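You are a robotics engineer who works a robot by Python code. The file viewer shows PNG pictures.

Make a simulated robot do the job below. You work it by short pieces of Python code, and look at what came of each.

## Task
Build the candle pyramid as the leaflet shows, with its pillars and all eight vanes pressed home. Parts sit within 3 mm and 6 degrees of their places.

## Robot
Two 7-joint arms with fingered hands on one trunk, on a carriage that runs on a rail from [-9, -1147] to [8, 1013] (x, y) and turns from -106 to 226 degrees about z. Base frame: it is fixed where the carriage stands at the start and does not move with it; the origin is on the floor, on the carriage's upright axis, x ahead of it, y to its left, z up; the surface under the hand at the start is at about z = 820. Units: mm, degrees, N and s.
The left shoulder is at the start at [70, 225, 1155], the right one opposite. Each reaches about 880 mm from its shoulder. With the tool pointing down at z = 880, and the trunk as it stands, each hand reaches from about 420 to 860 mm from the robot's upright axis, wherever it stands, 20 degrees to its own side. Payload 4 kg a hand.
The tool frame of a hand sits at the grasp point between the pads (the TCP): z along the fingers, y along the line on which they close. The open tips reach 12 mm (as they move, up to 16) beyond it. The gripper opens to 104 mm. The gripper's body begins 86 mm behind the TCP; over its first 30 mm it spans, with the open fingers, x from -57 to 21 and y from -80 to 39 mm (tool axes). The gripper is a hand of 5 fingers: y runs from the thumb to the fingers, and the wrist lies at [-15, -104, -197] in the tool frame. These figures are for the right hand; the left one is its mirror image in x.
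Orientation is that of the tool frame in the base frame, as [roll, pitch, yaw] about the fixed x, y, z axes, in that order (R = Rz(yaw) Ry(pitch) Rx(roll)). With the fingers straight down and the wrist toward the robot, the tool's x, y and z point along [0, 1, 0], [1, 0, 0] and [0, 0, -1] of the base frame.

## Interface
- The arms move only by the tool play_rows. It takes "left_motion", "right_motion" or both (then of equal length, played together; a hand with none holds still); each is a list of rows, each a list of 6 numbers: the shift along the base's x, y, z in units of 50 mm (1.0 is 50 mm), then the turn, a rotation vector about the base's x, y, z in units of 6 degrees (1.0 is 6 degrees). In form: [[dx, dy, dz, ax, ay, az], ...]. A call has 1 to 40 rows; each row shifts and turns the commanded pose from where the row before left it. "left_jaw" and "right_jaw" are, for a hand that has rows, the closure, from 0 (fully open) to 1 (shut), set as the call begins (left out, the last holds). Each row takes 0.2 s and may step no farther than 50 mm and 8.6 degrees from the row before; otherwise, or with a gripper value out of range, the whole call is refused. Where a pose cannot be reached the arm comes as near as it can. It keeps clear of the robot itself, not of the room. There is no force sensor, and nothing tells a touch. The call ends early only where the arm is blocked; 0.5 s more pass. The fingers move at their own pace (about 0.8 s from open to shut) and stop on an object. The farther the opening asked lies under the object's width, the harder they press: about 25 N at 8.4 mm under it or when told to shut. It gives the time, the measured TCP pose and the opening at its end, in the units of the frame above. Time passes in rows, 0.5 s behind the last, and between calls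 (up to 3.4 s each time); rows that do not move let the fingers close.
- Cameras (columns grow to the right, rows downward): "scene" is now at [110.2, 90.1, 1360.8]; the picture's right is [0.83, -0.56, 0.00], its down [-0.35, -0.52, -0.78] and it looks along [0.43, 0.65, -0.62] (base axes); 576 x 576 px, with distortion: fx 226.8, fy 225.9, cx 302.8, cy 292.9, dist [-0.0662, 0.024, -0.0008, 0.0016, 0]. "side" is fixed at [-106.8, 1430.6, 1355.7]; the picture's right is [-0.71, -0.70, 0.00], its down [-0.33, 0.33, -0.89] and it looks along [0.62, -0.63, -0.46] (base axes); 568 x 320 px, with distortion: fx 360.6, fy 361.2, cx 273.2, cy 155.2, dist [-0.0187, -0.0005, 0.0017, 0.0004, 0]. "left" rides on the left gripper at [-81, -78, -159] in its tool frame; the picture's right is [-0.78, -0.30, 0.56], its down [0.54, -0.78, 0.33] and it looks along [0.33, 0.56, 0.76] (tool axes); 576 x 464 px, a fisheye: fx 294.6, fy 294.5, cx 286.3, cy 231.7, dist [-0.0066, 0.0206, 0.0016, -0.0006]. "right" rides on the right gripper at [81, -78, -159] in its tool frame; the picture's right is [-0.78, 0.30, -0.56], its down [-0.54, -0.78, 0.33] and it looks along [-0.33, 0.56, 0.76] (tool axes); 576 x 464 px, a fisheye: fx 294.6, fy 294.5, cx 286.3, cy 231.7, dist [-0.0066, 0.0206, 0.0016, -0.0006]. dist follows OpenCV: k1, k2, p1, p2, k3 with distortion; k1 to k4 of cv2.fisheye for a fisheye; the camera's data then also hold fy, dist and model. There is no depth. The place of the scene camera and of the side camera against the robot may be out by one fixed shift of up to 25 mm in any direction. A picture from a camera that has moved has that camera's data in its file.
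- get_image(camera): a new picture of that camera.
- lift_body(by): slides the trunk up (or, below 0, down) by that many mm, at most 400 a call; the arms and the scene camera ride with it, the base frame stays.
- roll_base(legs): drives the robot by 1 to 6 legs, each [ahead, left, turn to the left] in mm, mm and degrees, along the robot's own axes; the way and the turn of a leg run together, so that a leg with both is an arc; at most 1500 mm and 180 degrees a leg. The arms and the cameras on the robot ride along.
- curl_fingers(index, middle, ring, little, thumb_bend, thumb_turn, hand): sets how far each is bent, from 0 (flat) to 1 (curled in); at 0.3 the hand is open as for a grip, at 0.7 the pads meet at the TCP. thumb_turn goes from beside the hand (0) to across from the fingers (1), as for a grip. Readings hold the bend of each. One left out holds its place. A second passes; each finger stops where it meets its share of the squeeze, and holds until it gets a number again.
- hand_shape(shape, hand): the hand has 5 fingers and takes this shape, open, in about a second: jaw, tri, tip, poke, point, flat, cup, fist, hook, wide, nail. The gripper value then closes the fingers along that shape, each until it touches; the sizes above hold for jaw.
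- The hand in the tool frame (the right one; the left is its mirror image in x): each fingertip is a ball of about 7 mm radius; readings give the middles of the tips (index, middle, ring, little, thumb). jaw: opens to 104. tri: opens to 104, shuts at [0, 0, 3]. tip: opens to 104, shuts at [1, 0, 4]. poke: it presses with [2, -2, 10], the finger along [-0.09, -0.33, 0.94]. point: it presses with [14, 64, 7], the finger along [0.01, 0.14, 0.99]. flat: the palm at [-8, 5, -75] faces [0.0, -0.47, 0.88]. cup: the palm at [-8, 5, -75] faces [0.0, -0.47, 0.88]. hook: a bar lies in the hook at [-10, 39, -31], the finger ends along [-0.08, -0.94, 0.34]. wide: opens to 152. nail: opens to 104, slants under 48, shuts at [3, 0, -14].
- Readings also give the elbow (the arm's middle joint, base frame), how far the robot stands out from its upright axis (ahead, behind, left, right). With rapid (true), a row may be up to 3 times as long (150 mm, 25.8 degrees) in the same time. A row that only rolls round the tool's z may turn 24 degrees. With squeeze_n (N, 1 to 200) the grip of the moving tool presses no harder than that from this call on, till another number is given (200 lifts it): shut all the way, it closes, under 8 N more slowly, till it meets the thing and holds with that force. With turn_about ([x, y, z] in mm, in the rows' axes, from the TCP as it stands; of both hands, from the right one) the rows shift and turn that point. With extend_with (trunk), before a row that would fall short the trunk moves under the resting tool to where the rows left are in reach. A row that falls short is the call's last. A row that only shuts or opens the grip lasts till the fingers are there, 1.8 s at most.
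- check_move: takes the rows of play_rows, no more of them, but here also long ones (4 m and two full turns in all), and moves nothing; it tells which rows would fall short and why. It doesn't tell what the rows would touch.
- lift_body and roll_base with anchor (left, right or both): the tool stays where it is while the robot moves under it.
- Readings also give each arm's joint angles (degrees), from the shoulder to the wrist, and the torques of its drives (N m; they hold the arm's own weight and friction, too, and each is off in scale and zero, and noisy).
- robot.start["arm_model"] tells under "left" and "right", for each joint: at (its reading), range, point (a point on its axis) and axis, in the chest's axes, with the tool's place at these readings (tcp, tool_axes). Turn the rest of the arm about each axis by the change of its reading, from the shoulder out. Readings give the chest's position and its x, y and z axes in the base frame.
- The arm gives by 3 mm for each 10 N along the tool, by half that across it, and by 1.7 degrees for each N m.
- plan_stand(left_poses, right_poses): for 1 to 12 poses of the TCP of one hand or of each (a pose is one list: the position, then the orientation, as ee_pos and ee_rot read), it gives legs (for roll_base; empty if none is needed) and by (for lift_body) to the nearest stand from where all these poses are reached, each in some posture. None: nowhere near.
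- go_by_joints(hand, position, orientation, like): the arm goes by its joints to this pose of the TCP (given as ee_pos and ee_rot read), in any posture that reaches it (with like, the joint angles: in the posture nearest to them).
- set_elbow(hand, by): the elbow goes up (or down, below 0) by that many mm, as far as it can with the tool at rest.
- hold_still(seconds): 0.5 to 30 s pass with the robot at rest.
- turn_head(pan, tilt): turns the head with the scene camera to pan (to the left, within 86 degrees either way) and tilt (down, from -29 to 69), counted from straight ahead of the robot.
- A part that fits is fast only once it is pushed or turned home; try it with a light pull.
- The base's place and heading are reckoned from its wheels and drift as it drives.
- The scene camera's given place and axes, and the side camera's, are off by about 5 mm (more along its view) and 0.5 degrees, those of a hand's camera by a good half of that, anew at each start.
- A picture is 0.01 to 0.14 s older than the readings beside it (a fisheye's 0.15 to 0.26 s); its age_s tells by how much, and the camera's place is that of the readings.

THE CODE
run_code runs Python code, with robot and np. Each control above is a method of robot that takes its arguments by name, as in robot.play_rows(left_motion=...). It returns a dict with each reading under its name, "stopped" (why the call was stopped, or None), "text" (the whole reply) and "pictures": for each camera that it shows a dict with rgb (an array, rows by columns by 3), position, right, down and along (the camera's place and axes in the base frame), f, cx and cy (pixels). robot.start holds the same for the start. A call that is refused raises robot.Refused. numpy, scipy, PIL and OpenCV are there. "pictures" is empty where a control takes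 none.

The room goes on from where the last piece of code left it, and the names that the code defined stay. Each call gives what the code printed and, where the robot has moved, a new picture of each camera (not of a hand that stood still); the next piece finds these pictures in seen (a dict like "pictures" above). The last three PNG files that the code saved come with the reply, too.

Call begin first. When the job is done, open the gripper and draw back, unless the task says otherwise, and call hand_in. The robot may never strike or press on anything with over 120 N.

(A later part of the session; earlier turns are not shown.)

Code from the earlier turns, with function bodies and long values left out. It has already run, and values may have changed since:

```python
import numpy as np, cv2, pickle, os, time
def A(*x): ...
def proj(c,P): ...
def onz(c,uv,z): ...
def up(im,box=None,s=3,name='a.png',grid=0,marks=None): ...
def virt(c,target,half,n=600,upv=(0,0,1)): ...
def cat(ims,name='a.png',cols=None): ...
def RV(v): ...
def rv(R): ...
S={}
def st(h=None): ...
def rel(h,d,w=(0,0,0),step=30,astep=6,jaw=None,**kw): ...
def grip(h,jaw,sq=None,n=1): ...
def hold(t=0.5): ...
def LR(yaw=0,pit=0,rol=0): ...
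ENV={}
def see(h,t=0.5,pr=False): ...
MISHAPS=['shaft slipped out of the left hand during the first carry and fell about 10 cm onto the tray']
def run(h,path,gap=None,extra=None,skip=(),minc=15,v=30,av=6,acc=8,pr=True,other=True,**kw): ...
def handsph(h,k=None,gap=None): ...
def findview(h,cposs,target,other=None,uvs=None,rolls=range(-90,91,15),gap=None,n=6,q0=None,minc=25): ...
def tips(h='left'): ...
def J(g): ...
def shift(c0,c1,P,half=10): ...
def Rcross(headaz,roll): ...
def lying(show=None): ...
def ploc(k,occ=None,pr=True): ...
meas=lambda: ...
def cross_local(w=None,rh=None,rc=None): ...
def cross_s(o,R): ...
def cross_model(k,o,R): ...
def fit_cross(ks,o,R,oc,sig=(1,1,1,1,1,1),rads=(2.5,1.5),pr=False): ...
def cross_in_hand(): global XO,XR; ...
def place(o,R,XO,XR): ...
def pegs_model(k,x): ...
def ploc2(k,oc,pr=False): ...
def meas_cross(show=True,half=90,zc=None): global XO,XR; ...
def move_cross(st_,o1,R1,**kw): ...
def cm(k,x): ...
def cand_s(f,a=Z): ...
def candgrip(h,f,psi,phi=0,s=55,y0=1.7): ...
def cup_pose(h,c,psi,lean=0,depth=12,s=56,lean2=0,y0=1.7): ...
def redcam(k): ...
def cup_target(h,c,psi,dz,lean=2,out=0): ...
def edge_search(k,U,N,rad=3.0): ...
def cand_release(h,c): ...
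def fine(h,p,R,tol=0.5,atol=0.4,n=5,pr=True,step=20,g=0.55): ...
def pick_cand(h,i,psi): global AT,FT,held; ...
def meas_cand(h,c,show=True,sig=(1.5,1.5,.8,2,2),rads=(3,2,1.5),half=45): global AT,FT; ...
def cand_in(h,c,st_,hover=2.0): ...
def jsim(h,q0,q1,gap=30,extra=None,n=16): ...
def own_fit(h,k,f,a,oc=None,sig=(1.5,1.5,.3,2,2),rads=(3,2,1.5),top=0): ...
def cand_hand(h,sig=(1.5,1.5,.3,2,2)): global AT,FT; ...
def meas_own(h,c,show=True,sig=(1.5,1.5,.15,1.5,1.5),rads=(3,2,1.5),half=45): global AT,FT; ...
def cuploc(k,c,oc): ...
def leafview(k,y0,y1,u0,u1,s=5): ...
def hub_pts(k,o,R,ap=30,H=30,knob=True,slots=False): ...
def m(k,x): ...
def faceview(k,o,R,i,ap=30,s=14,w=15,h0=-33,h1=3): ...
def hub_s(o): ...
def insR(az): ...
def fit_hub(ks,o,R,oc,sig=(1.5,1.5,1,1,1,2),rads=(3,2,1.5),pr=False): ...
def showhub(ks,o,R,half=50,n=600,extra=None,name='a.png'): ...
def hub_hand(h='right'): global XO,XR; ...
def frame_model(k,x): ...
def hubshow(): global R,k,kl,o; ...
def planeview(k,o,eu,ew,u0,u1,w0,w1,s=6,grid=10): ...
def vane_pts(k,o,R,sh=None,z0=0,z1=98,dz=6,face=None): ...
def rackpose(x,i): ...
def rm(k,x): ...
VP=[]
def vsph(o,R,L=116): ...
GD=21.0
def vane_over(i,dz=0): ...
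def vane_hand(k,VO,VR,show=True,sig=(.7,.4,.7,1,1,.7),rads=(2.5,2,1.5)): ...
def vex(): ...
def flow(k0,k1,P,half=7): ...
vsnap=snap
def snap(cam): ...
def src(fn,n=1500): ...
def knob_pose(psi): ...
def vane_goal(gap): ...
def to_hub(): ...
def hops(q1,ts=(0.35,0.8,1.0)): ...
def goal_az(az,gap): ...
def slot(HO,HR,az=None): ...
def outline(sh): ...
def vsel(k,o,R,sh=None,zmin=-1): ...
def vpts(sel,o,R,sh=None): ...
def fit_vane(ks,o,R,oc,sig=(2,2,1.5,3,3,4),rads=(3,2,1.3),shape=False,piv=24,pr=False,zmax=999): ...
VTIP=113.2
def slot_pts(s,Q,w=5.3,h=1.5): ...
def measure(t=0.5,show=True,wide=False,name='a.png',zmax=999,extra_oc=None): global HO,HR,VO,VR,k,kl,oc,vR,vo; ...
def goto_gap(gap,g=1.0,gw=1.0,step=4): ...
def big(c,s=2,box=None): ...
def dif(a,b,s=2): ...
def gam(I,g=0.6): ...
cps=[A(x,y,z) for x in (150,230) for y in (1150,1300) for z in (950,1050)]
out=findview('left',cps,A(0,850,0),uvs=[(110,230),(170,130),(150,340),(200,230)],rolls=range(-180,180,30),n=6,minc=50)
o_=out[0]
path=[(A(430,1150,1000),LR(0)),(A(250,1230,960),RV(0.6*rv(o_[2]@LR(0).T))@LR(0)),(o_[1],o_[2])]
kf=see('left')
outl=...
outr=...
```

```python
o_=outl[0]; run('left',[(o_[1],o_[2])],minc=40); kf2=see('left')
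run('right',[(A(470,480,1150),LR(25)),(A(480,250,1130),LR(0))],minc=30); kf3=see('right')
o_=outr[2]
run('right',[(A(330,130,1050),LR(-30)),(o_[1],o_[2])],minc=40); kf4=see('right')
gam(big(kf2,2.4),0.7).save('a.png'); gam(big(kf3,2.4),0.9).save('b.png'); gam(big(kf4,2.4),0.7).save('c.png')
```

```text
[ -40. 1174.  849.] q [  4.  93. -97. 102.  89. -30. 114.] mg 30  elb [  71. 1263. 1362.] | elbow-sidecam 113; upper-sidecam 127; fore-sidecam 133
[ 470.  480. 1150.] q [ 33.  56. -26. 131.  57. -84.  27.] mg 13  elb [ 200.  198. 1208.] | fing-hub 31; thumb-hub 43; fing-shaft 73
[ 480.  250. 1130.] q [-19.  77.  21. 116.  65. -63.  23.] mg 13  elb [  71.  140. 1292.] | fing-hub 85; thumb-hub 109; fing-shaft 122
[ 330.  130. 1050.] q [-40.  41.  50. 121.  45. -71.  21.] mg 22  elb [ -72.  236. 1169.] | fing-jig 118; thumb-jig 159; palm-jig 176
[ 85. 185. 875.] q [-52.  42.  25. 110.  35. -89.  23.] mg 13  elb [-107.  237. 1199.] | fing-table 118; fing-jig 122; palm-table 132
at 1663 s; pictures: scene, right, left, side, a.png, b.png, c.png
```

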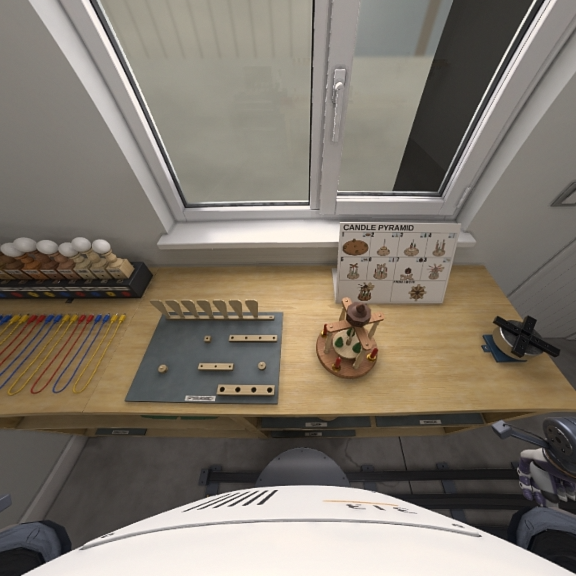

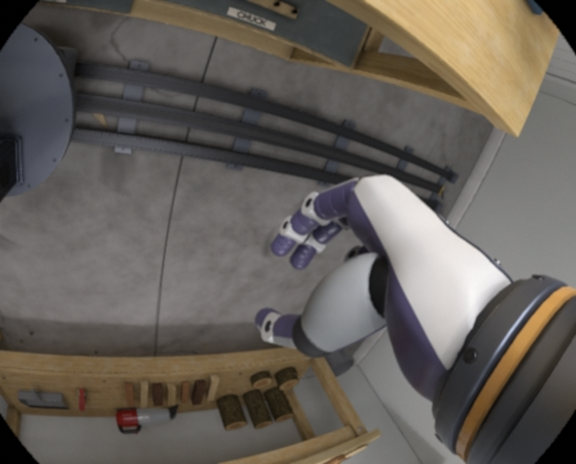

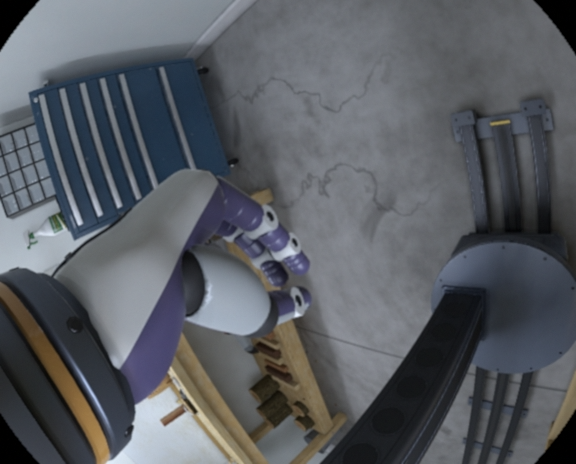

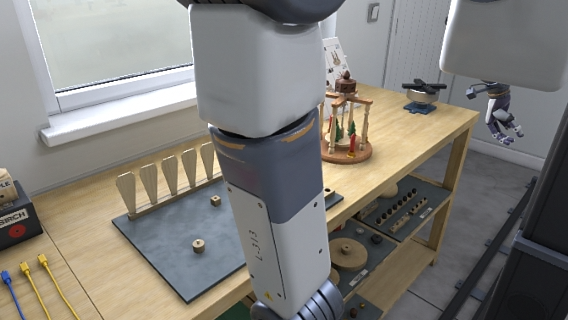

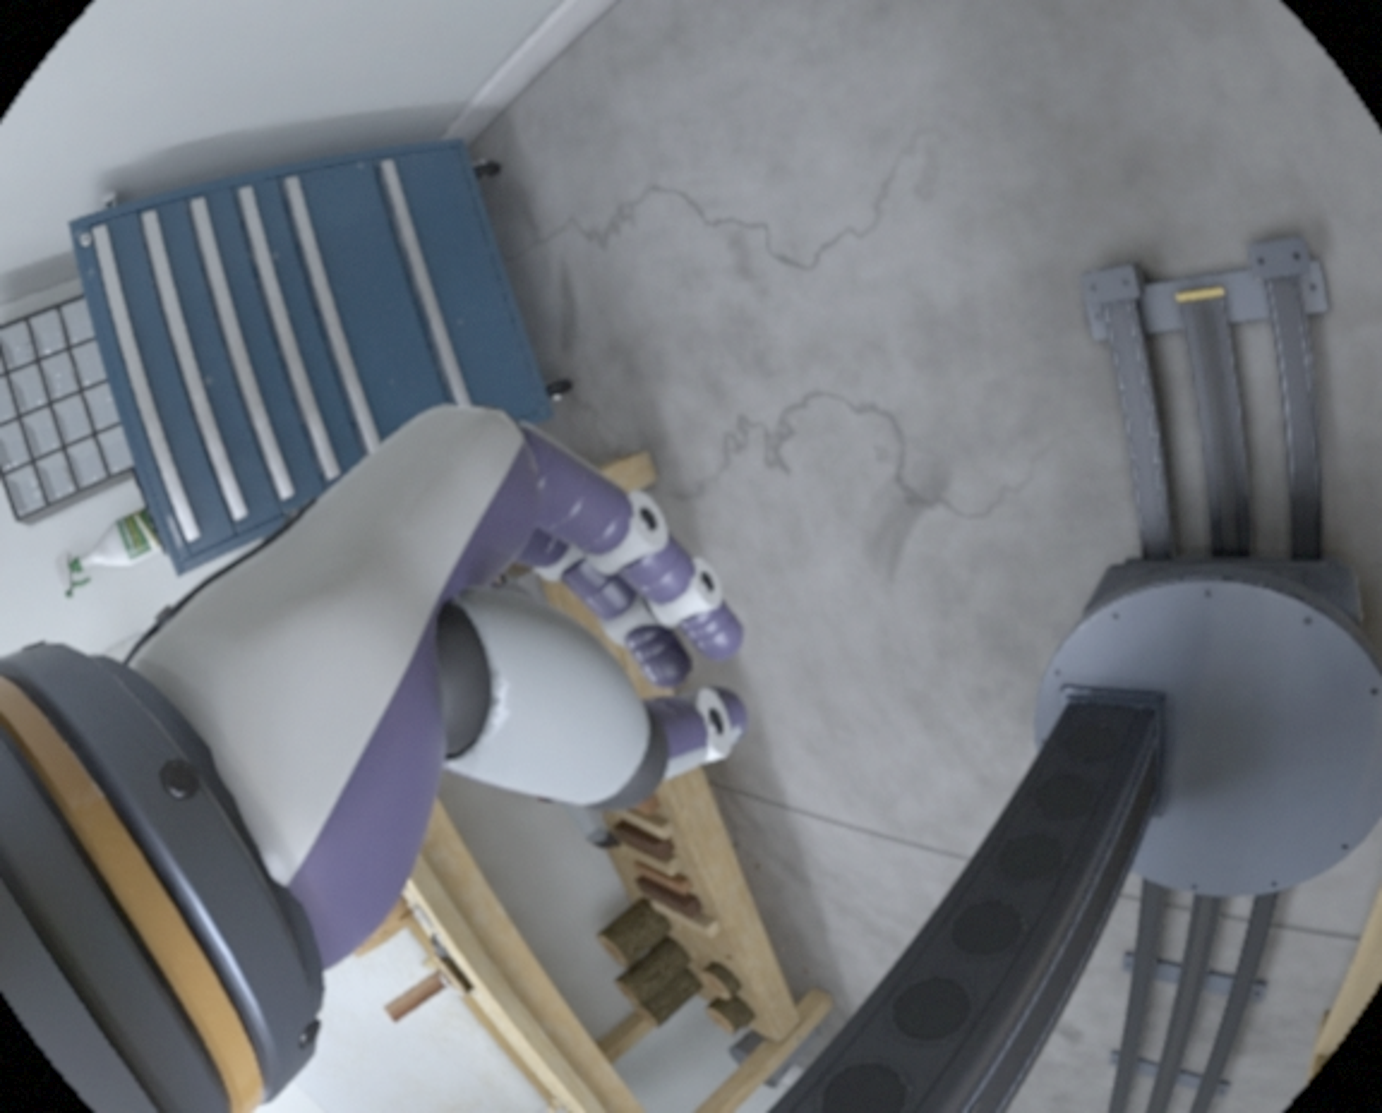

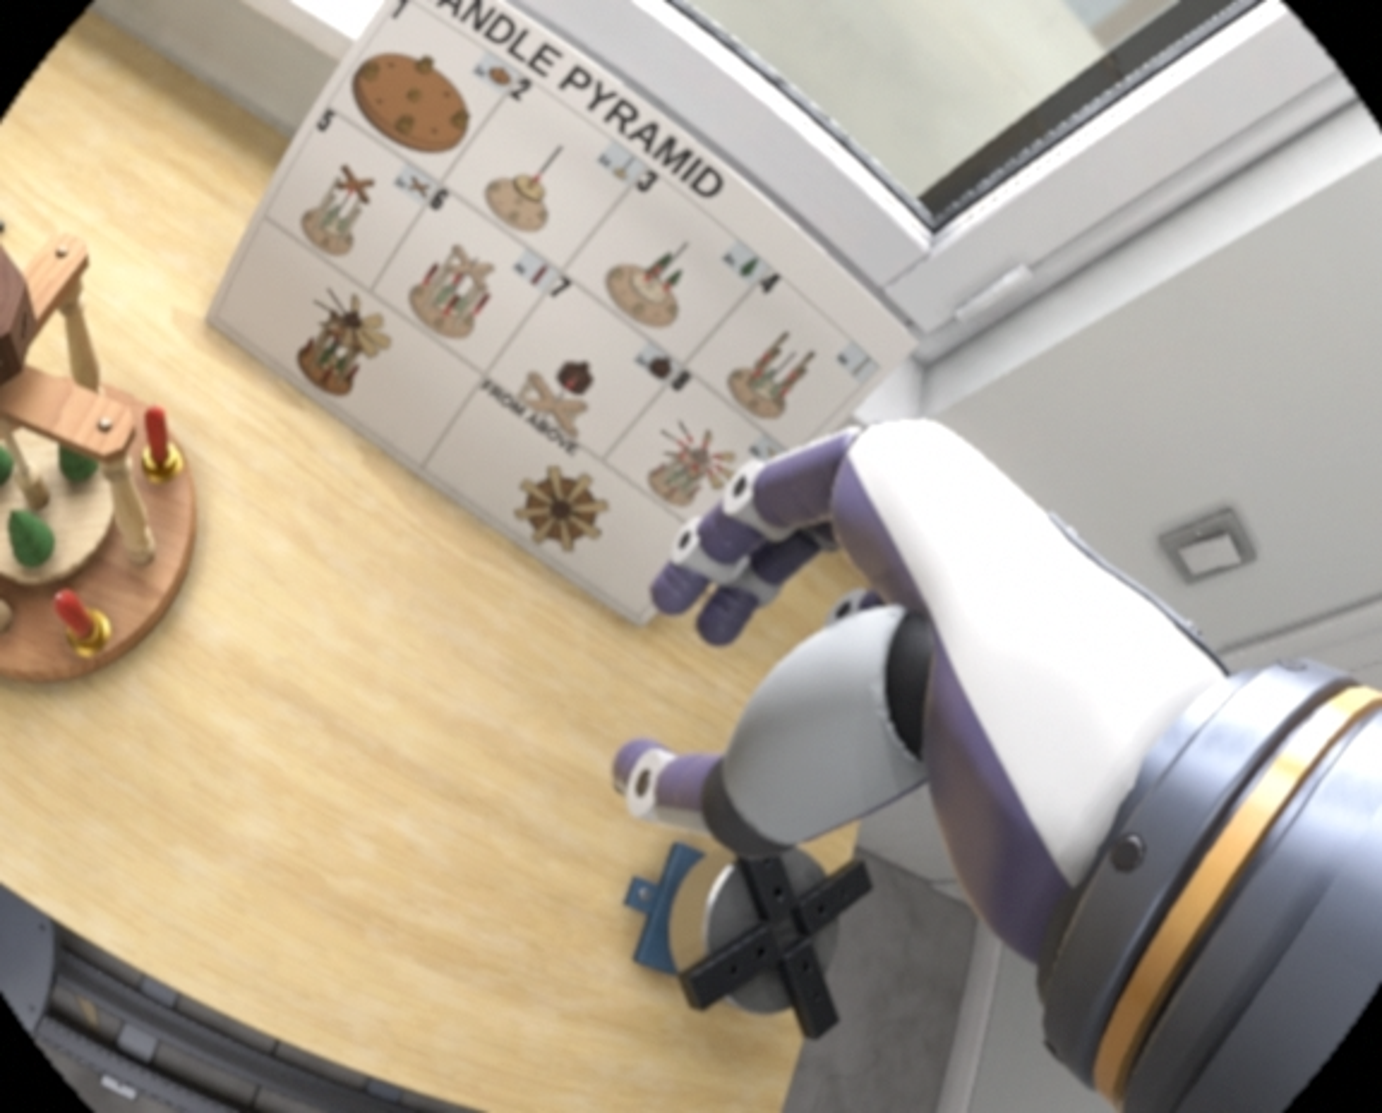

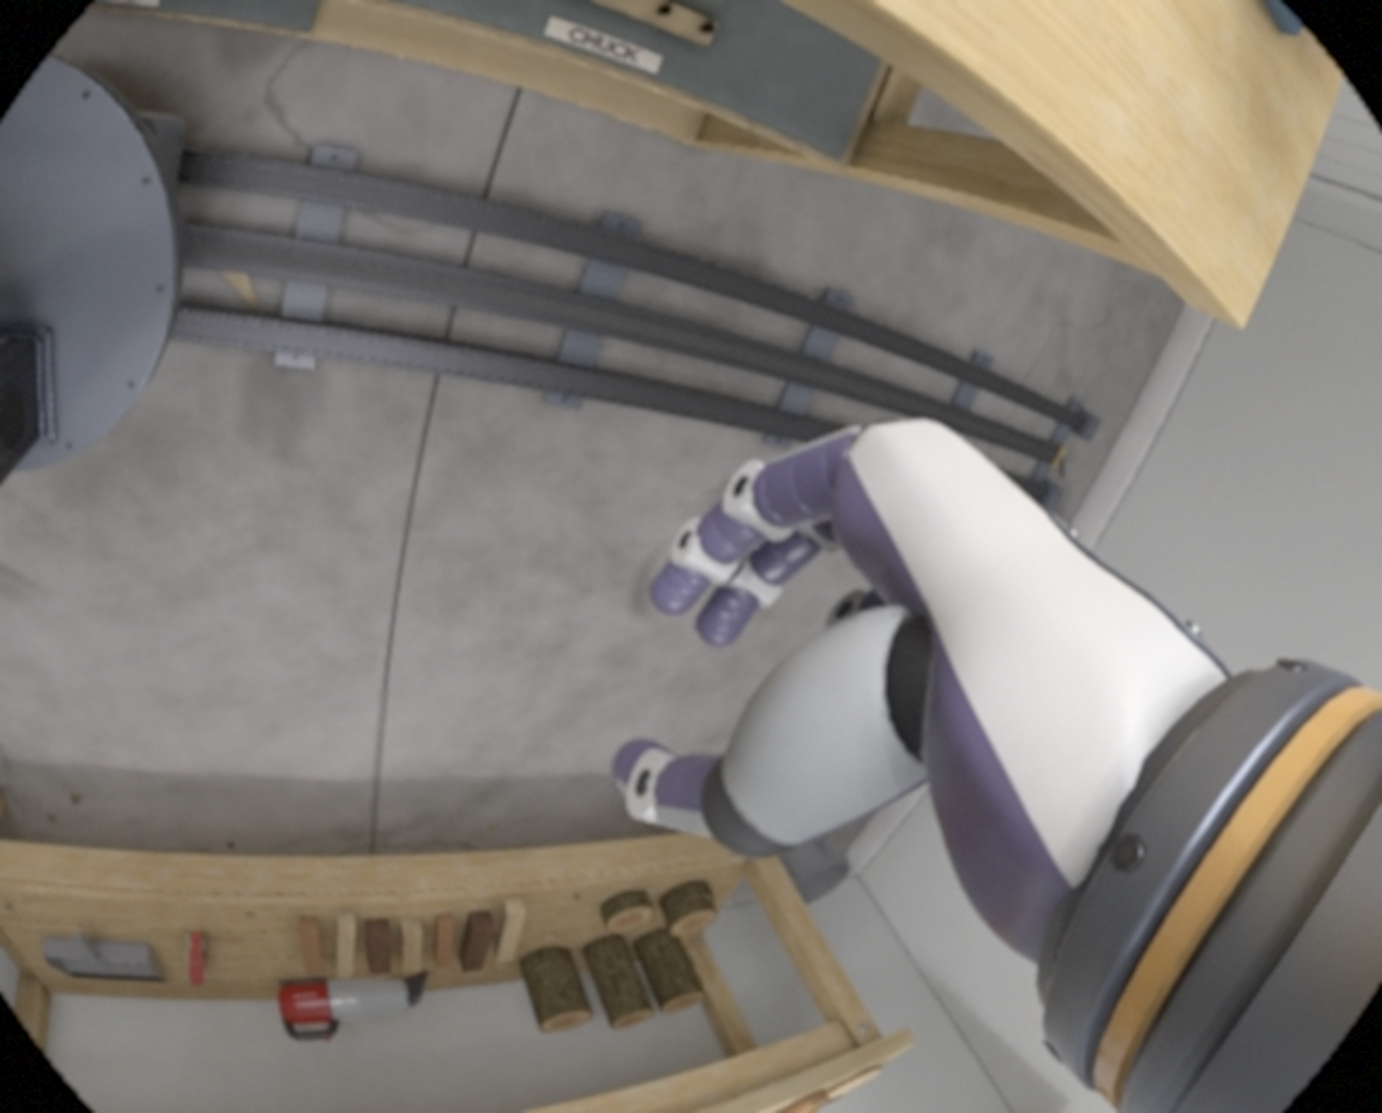

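```python
MISHAPS[-1]+='; it flew to the floor between the rails'
FV=onz(kf4,A(240,287)/2.4,2); print('floor vane',FV)
cat([planeview(kf4,A(0,400,2),A(0,-1,0),A(1,0,0),-150,150,-180,180,2.5,50),planeview(kf3,A(0,400,2),A(0,-1,0),A(1,0,0),-150,150,-180,180,2.5,50)],'a.png')
for h in('right',):
    for z in (5,):
        print(robot.plan_stand(right_poses=[[float(FV[0]),float(FV[1]),15.,180.,0.,90.]])['text'][:500])
run('right',[(A(330,130,1050),LR(-30)),(A(480,250,1130),LR(0)),(A(470,420,1150),LR(25))],minc=30,pr=False)
o_=out[0]
run('left',[(o_[1],o_[2]),(A(250,1230,960),RV(0.6*rv(o_[2]@LR(0).T))@LR(0)),(A(430,1150,1000),LR(0)),(A(560,1000,1010),LR(0))],minc=30,pr=False)
st('left'); st('right')
```

```text
floor vane [-49.52 440.95   2.  ]
legs: []
by: -700.0
left [557.6, 1000.1, 1010.5] [-179.9, 0.1, 89.7] gap 4.5 q [40.6, 60.2, -55.5, 107.8, 38.9, -60.2, 48.5] elb [201.3, 1209.6, 1230.2]
right [472.4, 418.5, 1148.5] [180.0, 0.1, 115.0] gap 36.8 q [22.3, 63.5, -13.8, 127.7, 64.7, -77.4, 17.4] elb [153.1, 169.7, 1229.9]
at 1675 s; pictures: scene, right, left, side, a.png
```

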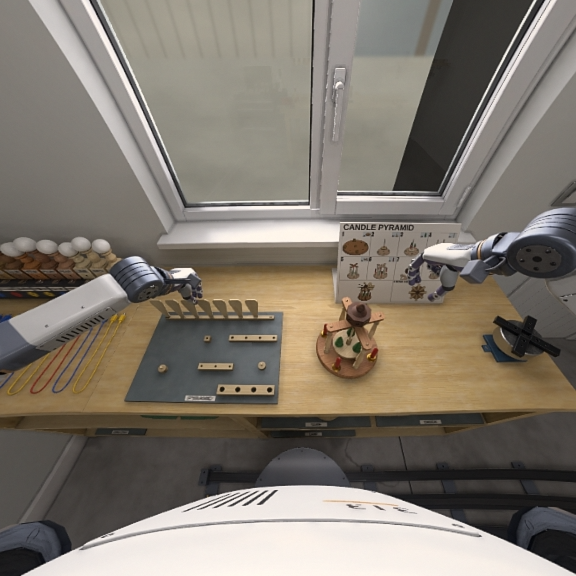

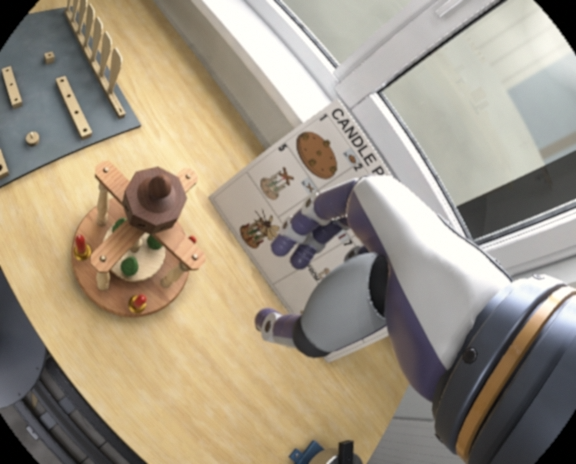

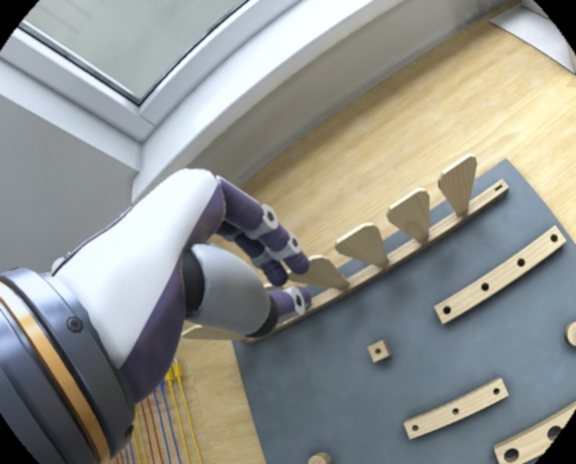

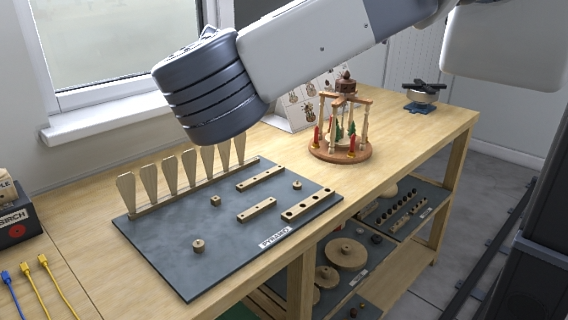

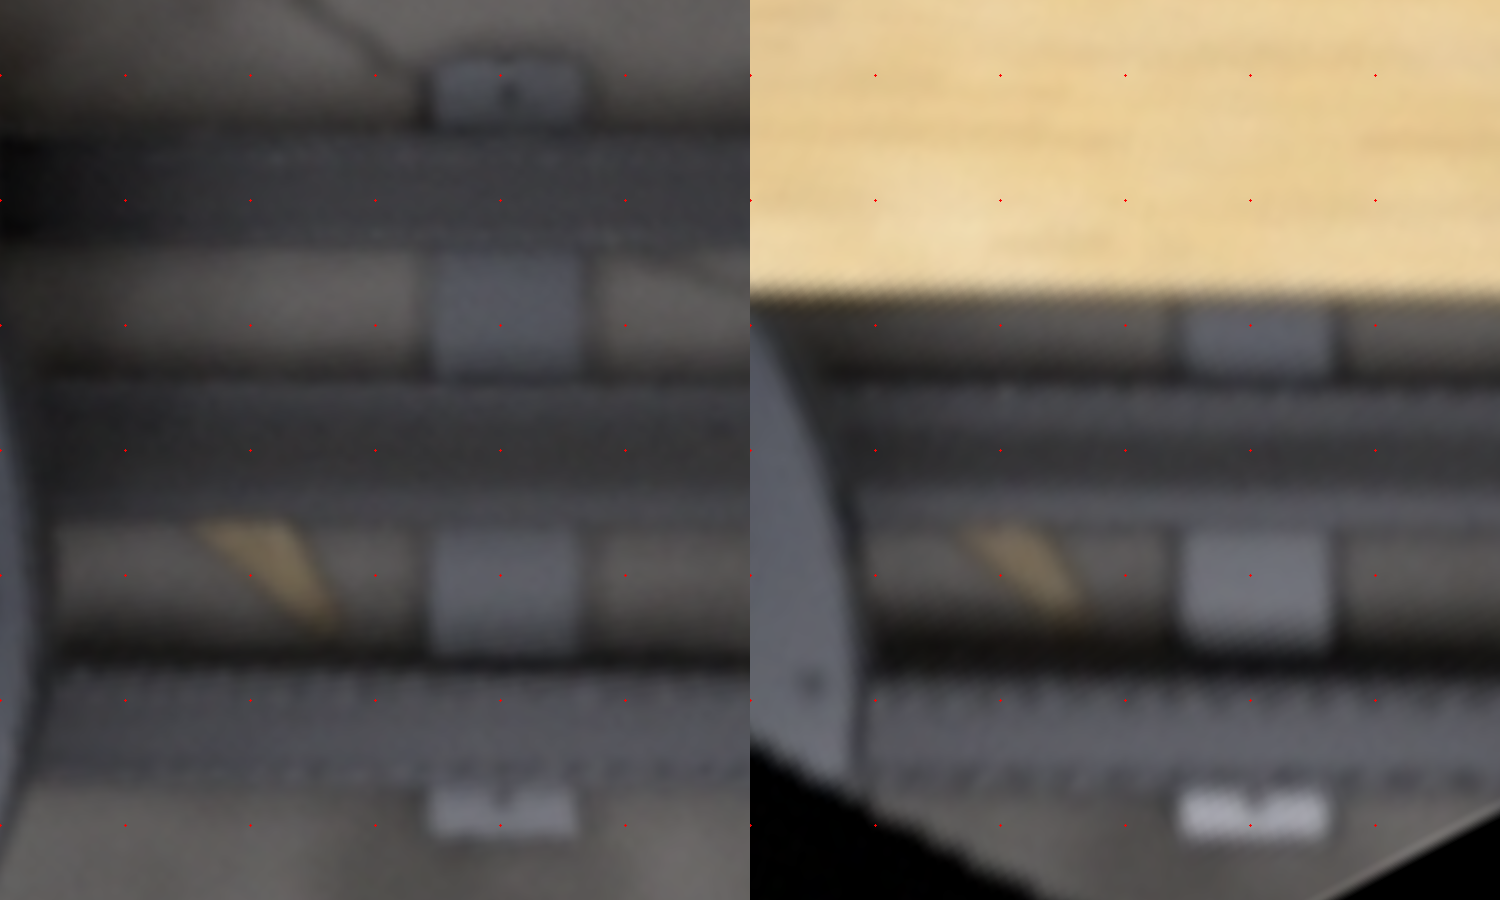

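```python
def tp(): 
    t=tips('left'); return '%5.1f | %s | dy %.1f mid %.1f'%(S['left_finger_gap'],np.round(t,1),(t[1]+t[4])/2-t[7],((t[1]+t[4])/2+t[7])/2)
grip('left',J(18),200)
run('left',[(A(597,900,985),LR(0))],minc=10,pr=False)
for g in (12,8,4,0.5,12,18):
    grip('left',J(g),200); hold(0.5); print('free',g,tp(),S['left_bend'])
VP[6]=(VP[6][0]+A(0.3,0,0),VP[6][1])
k=vane_over(6); ims=[vsnap(k)]
for g in (12,8,4):
    grip('left',J(g),200); kk=see('left'); ims.append(vsnap(kk)); print('vane',g,tp(),S['left_bend'])
cat(ims,'a.png',4)
```

```text
free 12  12.0 | [ -9.3  11.8   3.6   9.7  13.4   3.4   0.  -14.9   3.3] | dy 27.5 mid -1.1 [0.65, 0.65, 0.95, 0.96, 0.65, 1.0]
free 8   9.3 | [ -8.9  10.7   4.3   9.1  10.1   3.9   0.4 -11.8   2.8] | dy 22.2 mid -0.7 [0.67, 0.67, 0.95, 0.96, 0.67, 1.0]
free 4   1.5 | [-8.4  8.1  3.8  9.9  9.1  3.3 -0.1 -8.4  2.9] | dy 17.0 mid 0.1 [0.69, 0.69, 0.95, 0.96, 0.7, 1.0]
free 0.5   0.0 | [-10.4   1.    1.8   8.3   2.4   3.4  -0.6   2.8   1. ] | dy -1.1 mid 2.2 [0.71, 0.71, 1.0, 1.0, 0.7, 1.0]
free 12  12.7 | [ -9.4  12.8   3.5   8.3  12.8   4.   -0.2 -13.4   2.7] | dy 26.2 mid -0.3 [0.66, 0.65, 0.95, 0.96, 0.65, 1.0]
free 18  18.2 | [ -9.1  16.3   3.5   9.1  15.3   4.2   0.  -17.1   3. ] | dy 32.9 mid -0.7 [0.63, 0.63, 0.95, 0.96, 0.63, 1.0]
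fine left 5 at [598.58 854.11 925.17] err [-0.28  0.37 -0.3 ] [ 0.   -0.09 -0.07]
vane 12  10.5 | [ -8.6  12.5   4.1   9.6  13.7   4.2   0.6 -13.7   2.7] | dy 26.8 mid -0.3 [0.65, 0.65, 0.95, 0.96, 0.66, 1.0]
vane 8   6.5 | [ -8.2  10.1   4.5   8.7  10.3   4.2   0.6 -12.4   2.6] | dy 22.6 mid -1.1 [0.66, 0.67, 0.95, 0.96, 0.67, 1.0]
vane 4   2.9 | [-8.7  9.4  4.6  9.4  9.1  4.3  0.3 -9.6  3.1] | dy 18.9 mid -0.2 [0.68, 0.68, 0.95, 0.96, 0.69, 1.0]
at 1701 s; pictures: scene, left, side, a.png
```

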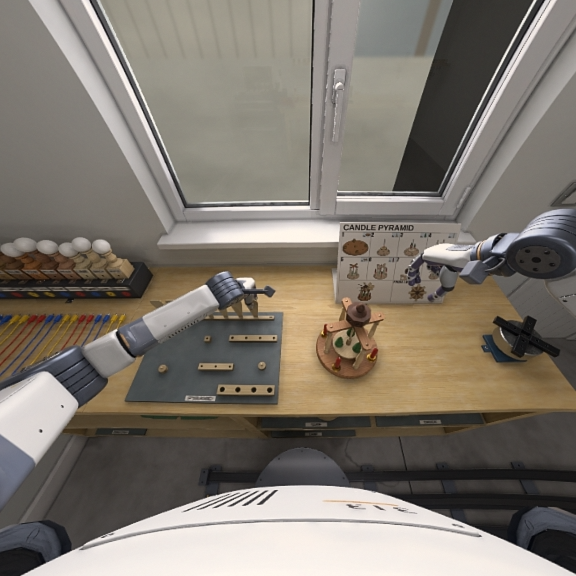

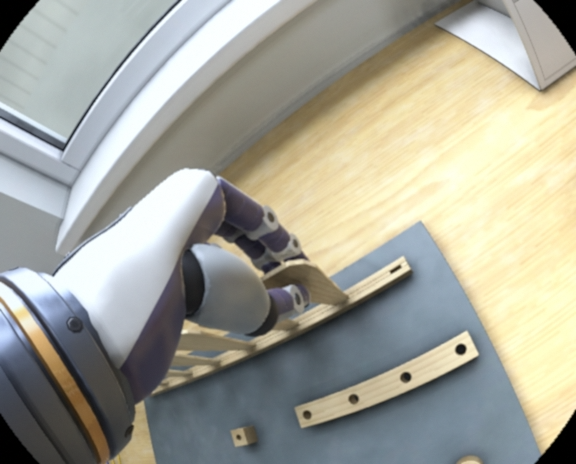

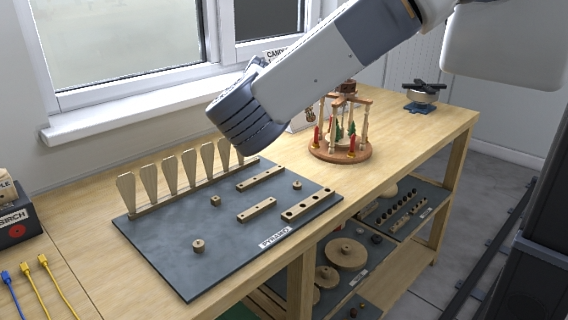

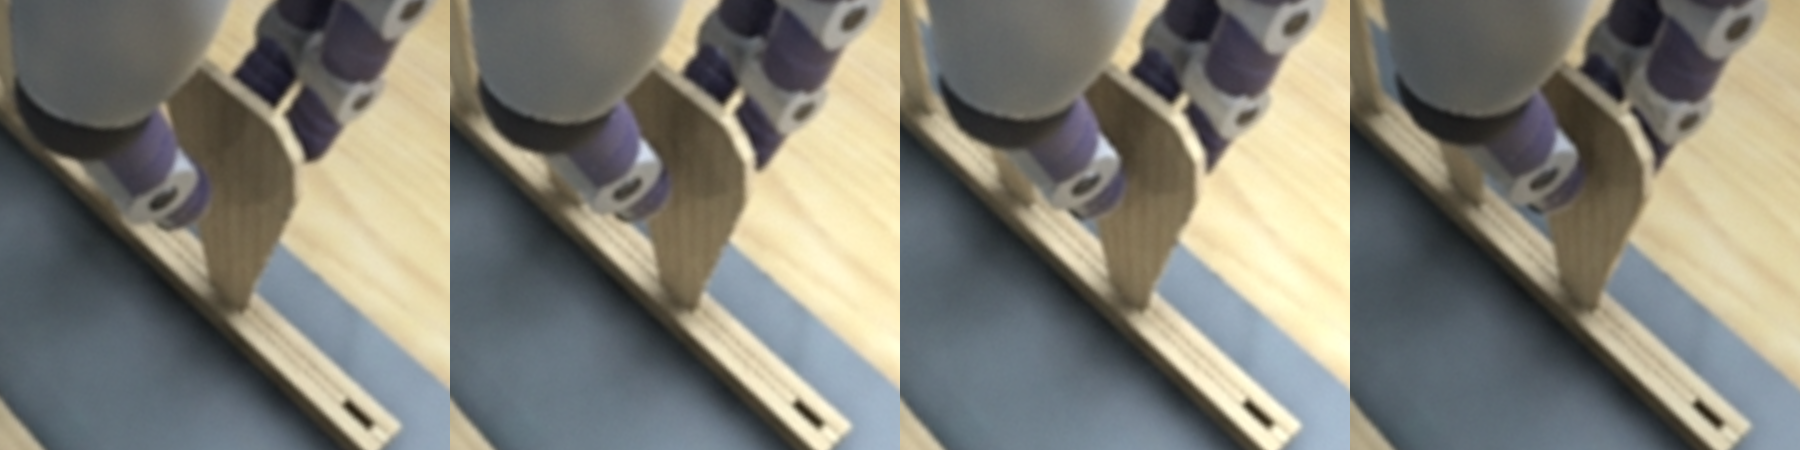

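```python
def vfit1(k,VO,VR,sig=(.7,.7,1.5,2,2,2),rads=(3,2,1.3)):
    o,R=fit_vane([k],k['p']+k['R']@VO,k['R']@VR,handsph('left',k),sig=sig,rads=rads,zmax=100)
    return k['R'].T@(o-k['p']),k['R'].T@R
ims=[]
for g in (3,2,1.3):
    grip('left',J(10),200); grip('left',J(g),200); kk=see('left'); print('vane',g,tp(),S['left_bend'])
    rel('left',(0,0,4),step=2)
    for i in range(3):
        kk=see('left',1.0); a,b=vfit1(kk,A(0,0,-21),np.eye(3)); print('   ',tp(),np.round(a,1),np.round(rv(b),1))
    ims.append(vsnap(kk,600)); rel('left',(0,0,-4),step=2)
cat(ims,'a.png',3)
```

```text
vane 3   3.8 | [-7.7  7.3  3.8  7.7  8.6  3.  -0.8 -5.6  2.3] | dy 13.5 mid 1.2 [0.7, 0.7, 1.0, 1.0, 0.69, 1.0]
      4.6 | [-9.4  8.1  3.1  8.3  9.3  2.9 -0.3 -8.6  2.9] | dy 17.3 mid 0.0 [  0.3  -0.1 -21.6] [-0.   0.2  1.4]
      1.0 | [-8.1  6.5  3.6  8.9  8.3  4.  -0.4 -8.8  3.2] | dy 16.2 mid -0.7 [  0.2  -0.5 -20.7] [-0.1  0.4  1.1]
      3.4 | [-8.3  8.6  4.2  8.2  8.1  3.7 -0.2 -8.6  2.3] | dy 16.9 mid -0.1 [  0.4  -0.5 -20.9] [-0.1  0.2  0.8]
vane 2   0.0 | [-11.3   6.2   3.5   9.    6.9   2.3  -1.   -6.3   2.1] | dy 12.9 mid 0.1 [0.7, 0.7, 1.0, 1.0, 0.7, 1.0]
      0.0 | [-9.6  6.2  4.4  9.   6.1  2.6 -1.  -6.3  2.1] | dy 12.4 mid -0.1 [ -0.5   0.6 -21.6] [0.3 0.4 0.7]
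      0.0 | [-8.6  6.1  3.4  9.   6.1  2.6  0.3 -6.2  2.7] | dy 12.3 mid -0.1 [  0.1   0.4 -22.1] [ 0.3  0.4 -0.1]
      0.0 | [-8.6  6.1  3.4  9.   6.1  2.6  0.3 -6.2  2.7] | dy 12.3 mid -0.1 [  0.1   0.4 -22.1] [ 0.2  0.4 -0.1]
vane 1.3   0.0 | [-7.4  6.8  5.3 10.2  6.6  2.9  1.  -6.4  2.1] | dy 13.1 mid 0.1 [0.69, 0.71, 0.99, 1.0, 0.7, 1.0]
      0.0 | [-7.4  6.8  5.3 10.2  6.6  2.9  1.  -6.4  2.1] | dy 13.1 mid 0.1 [  0.5   0.  -21.6] [0.5 0.1 0.7]
      0.0 | [-7.4  6.8  5.3 10.2  6.6  2.9  1.  -6.4  2.1] | dy 13.1 mid 0.1 [  0.7  -0.  -21.7] [ 0.5 -0.2  0.8]
      0.0 | [-7.4  6.8  5.3 10.2  6.6  2.9  1.  -6.4  2.1] | dy 13.1 mid 0.1 [  0.7  -0.  -21.7] [ 0.5 -0.2  0.8]
at 1724 s; pictures: scene, side, a.png
```

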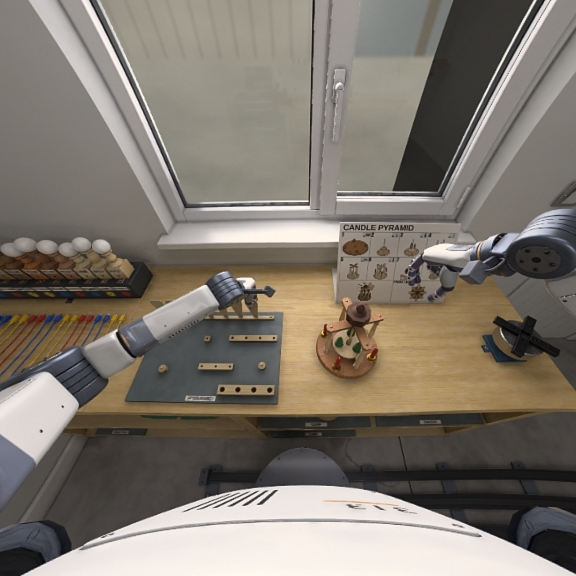

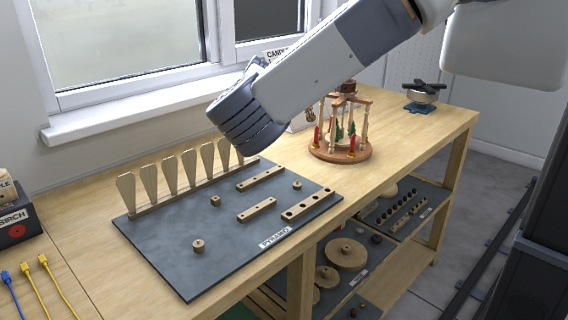

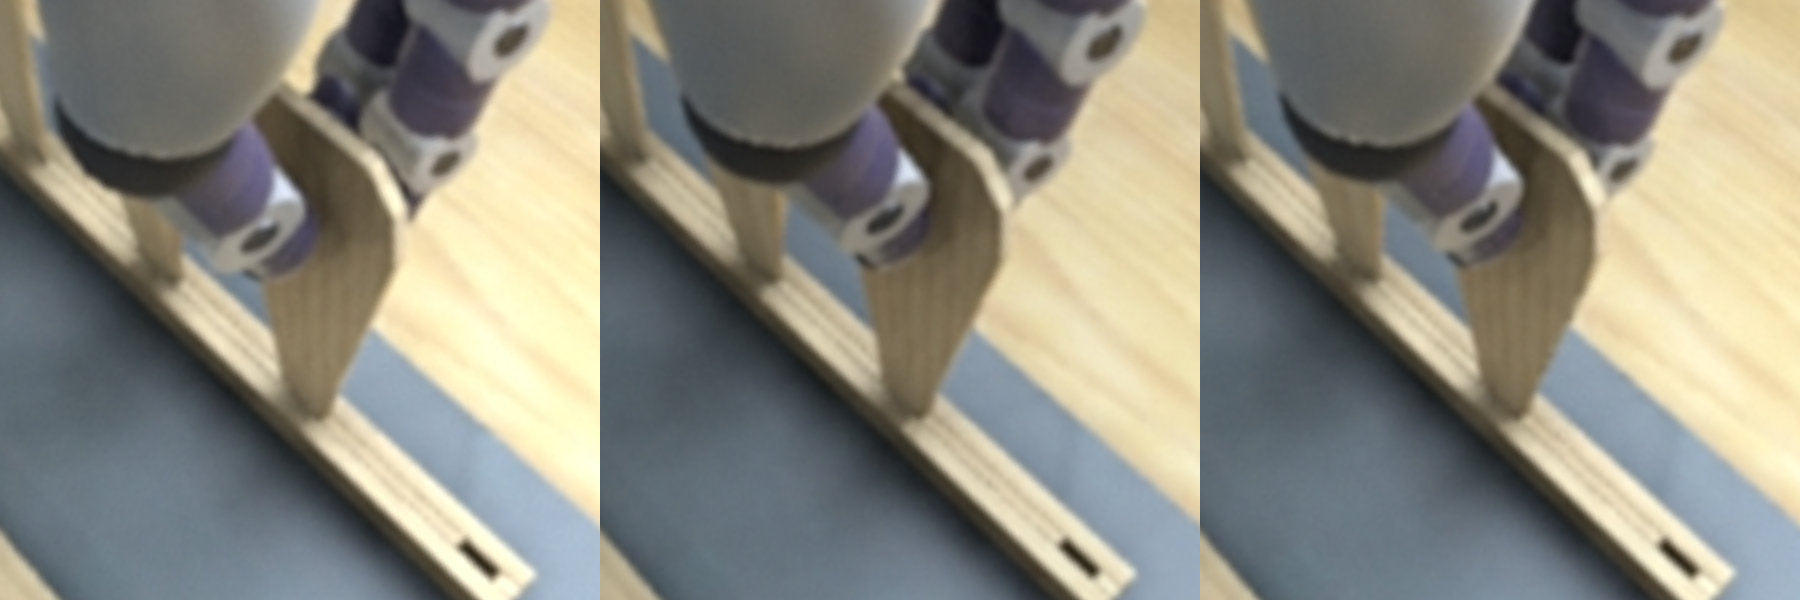

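```python
ims=[]
for sq in (3,6,10):
    grip('left',J(10),200); grip('left',1.0,sq); kk=see('left'); print('sq',sq,tp(),S['left_bend'])
    rel('left',(0,0,4),step=2)
    for i in range(6):
        if i%2: rel('left',(0,0,1),step=1); rel('left',(0,0,-1),step=1)
        kk=see('left',1.0); a,b=vfit1(kk,A(0,0,-21),np.eye(3)); print('   ',tp(),np.round(a,1),np.round(rv(b),1))
    ims.append(vsnap(kk,600)); rel('left',(0,0,-4),step=2)
grip('left',J(10),200)
cat(ims,'a.png',3)
```

```text
sq 3   0.0 | [-9.3  5.2  3.9  7.8  5.8  4.   0.  -8.6  3.3] | dy 14.1 mid -1.5 [0.7, 0.7, 0.98, 0.99, 0.69, 1.0]
      0.0 | [-8.9  5.1  4.3  7.8  5.8  4.   0.  -8.6  3.3] | dy 14.0 mid -1.6 [  0.5   0.  -21.8] [0.5 0.4 0.3]
      0.0 | [-8.9  5.1  4.3  7.8  5.8  4.   0.  -8.6  3.3] | dy 14.0 mid -1.6 [  0.7  -0.1 -21.6] [ 0.2 -0.2  0.4]
      0.0 | [-8.9  5.1  4.3  7.8  5.8  4.   0.  -8.6  3.3] | dy 14.0 mid -1.6 [  0.7  -0.2 -21.6] [ 0.1 -0.2  0.3]
      0.0 | [-8.9  5.1  4.3  7.8  5.8  4.   0.  -8.6  3.3] | dy 14.0 mid -1.6 [  0.6  -0.2 -21.6] [ 0.1 -0.1  0.3]
      0.0 | [-8.9  5.1  4.3  7.8  5.8  4.   0.  -8.6  3.3] | dy 14.0 mid -1.6 [  0.7  -0.1 -21.6] [ 0.1 -0.2  0.4]
      0.0 | [-8.9  5.1  4.3  7.8  5.8  4.   0.  -8.6  3.3] | dy 14.0 mid -1.6 [  0.7  -0.1 -21.6] [ 0.1 -0.1  0.3]
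sq 6   0.0 | [-10.3   4.6   4.    8.3   7.    3.9  -0.2  -8.2   2.6] | dy 14.0 mid -1.2 [0.7, 0.7, 0.99, 1.0, 0.7, 1.0]
      0.0 | [-9.3  5.   3.1  9.1  6.2  3.7 -0.2 -8.2  2.6] | dy 13.8 mid -1.3 [ -0.   -0.8 -20.6] [-1.2  1.  -0.2]
      0.0 | [-9.3  5.   3.1  9.1  6.2  3.7 -0.2 -8.2  2.6] | dy 13.8 mid -1.3 [ -0.3  -0.8 -20.6] [-1.2  1.7 -0. ]
      0.0 | [-9.3  5.   3.1  9.1  6.2  3.7 -0.2 -8.2  2.6] | dy 13.8 mid -1.3 [ -0.3  -0.8 -20.7] [-1.3  1.9 -0. ]
      0.0 | [-9.1  5.4  4.6  8.3  6.2  3.8 -0.2 -8.2  2.6] | dy 14.0 mid -1.2 [  0.3  -1.  -21.1] [-1.2  1.4 -0.2]
      0.0 | [-9.1  5.4  4.6  8.3  6.2  3.8 -0.2 -8.2  2.6] | dy 14.0 mid -1.2 [  0.4  -1.  -21. ] [-1.2  1.3  0.2]
      0.0 | [-8.9  5.7  4.6  8.3  6.2  3.8 -0.2 -8.2  2.6] | dy 14.1 mid -1.1 [  0.9  -1.  -21.2] [-0.8  0.6  1.7]
sq 10   0.2 | [-8.7  7.9  4.6  9.2  7.3  4.1  0.1 -6.1  3.7] | dy 13.7 mid 0.8 [0.7, 0.7, 0.99, 1.0, 0.7, 1.0]
      0.2 | [-9.5  6.9  3.6  7.5  7.1  4.7  0.1 -6.1  3.7] | dy 13.1 mid 0.5 [  0.5  -0.6 -20.9] [-0.7  0.2  1.7]
      0.2 | [-9.5  6.9  3.6  7.5  7.1  4.7  0.1 -6.1  3.7] | dy 13.1 mid 0.5 [  0.5  -0.5 -20.9] [-0.2  0.3  1.1]
      0.2 | [-9.5  6.9  3.6  7.5  7.1  4.7  0.1 -6.1  3.7] | dy 13.1 mid 0.5 [  0.5  -0.5 -20.9] [-0.3  0.4  1.1]
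      0.2 | [-9.5  6.9  3.6  7.5  7.1  4.7  0.1 -6.1  3.7] | dy 13.1 mid 0.5 [  0.5  -0.5 -20.9] [-0.2  0.3  1.1]
      0.2 | [-9.5  6.9  3.6  7.5  7.1  4.7  0.1 -6.1  3.7] | dy 13.1 mid 0.5 [  0.5  -0.5 -20.9] [-0.2  0.3  1.1]
      0.2 | [-9.5  6.9  3.6  7.5  7.1  4.7  0.1 -6.1  3.7] | dy 13.1 mid 0.5 [  0.5  -0.5 -20.9] [-0.3  0.3  1.1]
at 1765 s; pictures: scene, left, side, a.png
```

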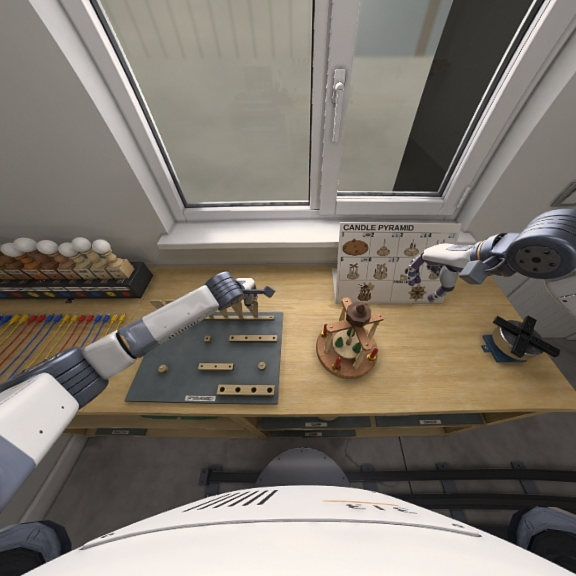

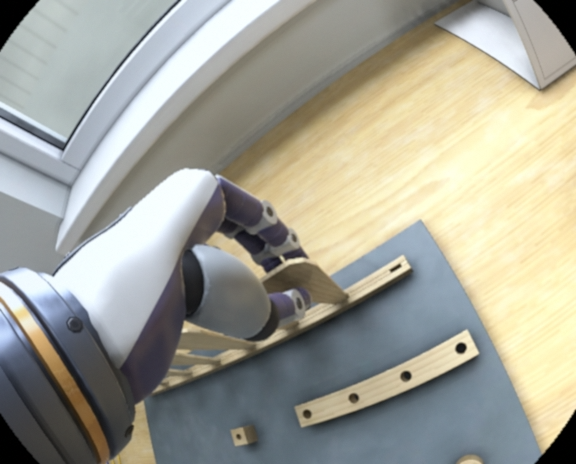

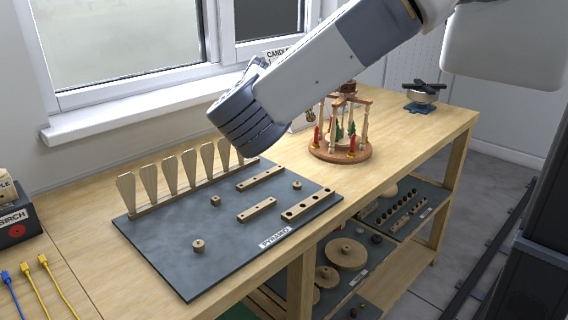

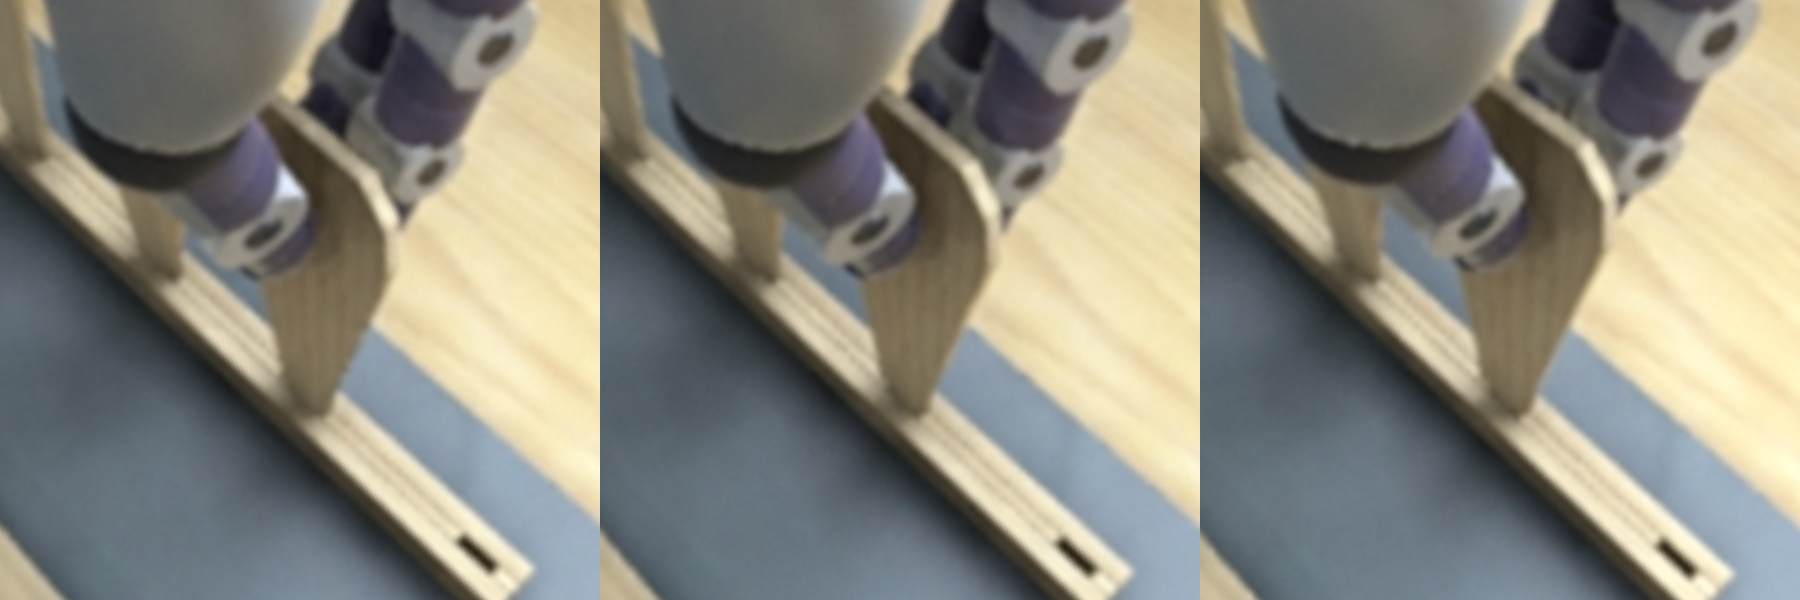

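```python
k=see('left'); print(k['p'],VP[6][0]+VP[6][1][:,2]*GD)
grip('left',1.0,4); kk=see('left'); print(tp())
rel('left',(0,0,6),step=2); rel('left',(0,0,10),step=2)
VO,VR=A(0,0,-21.),np.eye(3); ims=[]
for i in range(6):
    if i%2: rel('left',(0,0,8),step=4); rel('left',(0,0,-8),step=4)
    kk=see('left',1.5); VO,VR=vfit1(kk,VO,VR); print('   ',tp(),np.round(VO,1),np.round(rv(VR),1),np.round(VO+VR[:,2]*VTIP,1))
    if i in(0,5):
        v=virt(kk,kk['p']+kk['R']@A(0,-3,35),60,700); o=kk['p']+kk['R']@VO; R=kk['R']@VR; ims.append(up(v,None,1,None,marks=proj(v,vpts(vsel(kk,o,R),o,R)[0])))
cat(ims,'a.png',3)
```

```text
[597.73 854.6  924.67] [598.3  854.48 924.87]
  0.0 | [-9.5  7.2  4.2  9.7  5.7  3.  -0.1 -8.2  3. ] | dy 14.6 mid -0.9
      0.0 | [-9.5  7.2  4.2  9.7  5.7  3.  -0.1 -8.2  3. ] | dy 14.6 mid -0.9 [  0.4  -0.1 -21.4] [ 0.3 -0.1 -1.5] [ 0.2 -0.6 91.8]
      0.0 | [-9.5  7.2  4.2  9.7  5.7  3.  -0.1 -8.2  3. ] | dy 14.6 mid -0.9 [  0.6  -0.2 -21.5] [ 0.1 -0.2 -2.1] [ 0.1 -0.5 91.7]
      0.0 | [-9.1  6.7  5.4  7.8  6.   3.5 -0.1 -8.2  3. ] | dy 14.5 mid -0.9 [ -0.7   0.4 -21.2] [ 1.5  1.8 -2.6] [ 2.8 -2.6 91.9]
      0.0 | [-9.1  6.7  5.4  7.8  6.   3.5 -0.1 -8.2  3. ] | dy 14.5 mid -0.9 [ -0.9   0.5 -21. ] [ 1.9  2.  -2.8] [ 2.9 -3.3 92.1]
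      0.0 | [-9.1  6.7  5.4  7.8  6.   3.5 -0.1 -8.2  3. ] | dy 14.5 mid -0.9 [ -0.9   0.5 -21. ] [ 1.9  1.9 -2.9] [ 2.8 -3.4 92.1]
      0.0 | [-9.1  7.   3.9  7.8  6.   3.5 -0.1 -8.2  3. ] | dy 14.7 mid -0.8 [  0.4  -0.1 -21.4] [ 0.7 -0.2 -2.1] [ 0.  -1.4 91.8]
at 1783 s; pictures: scene, left, side
```

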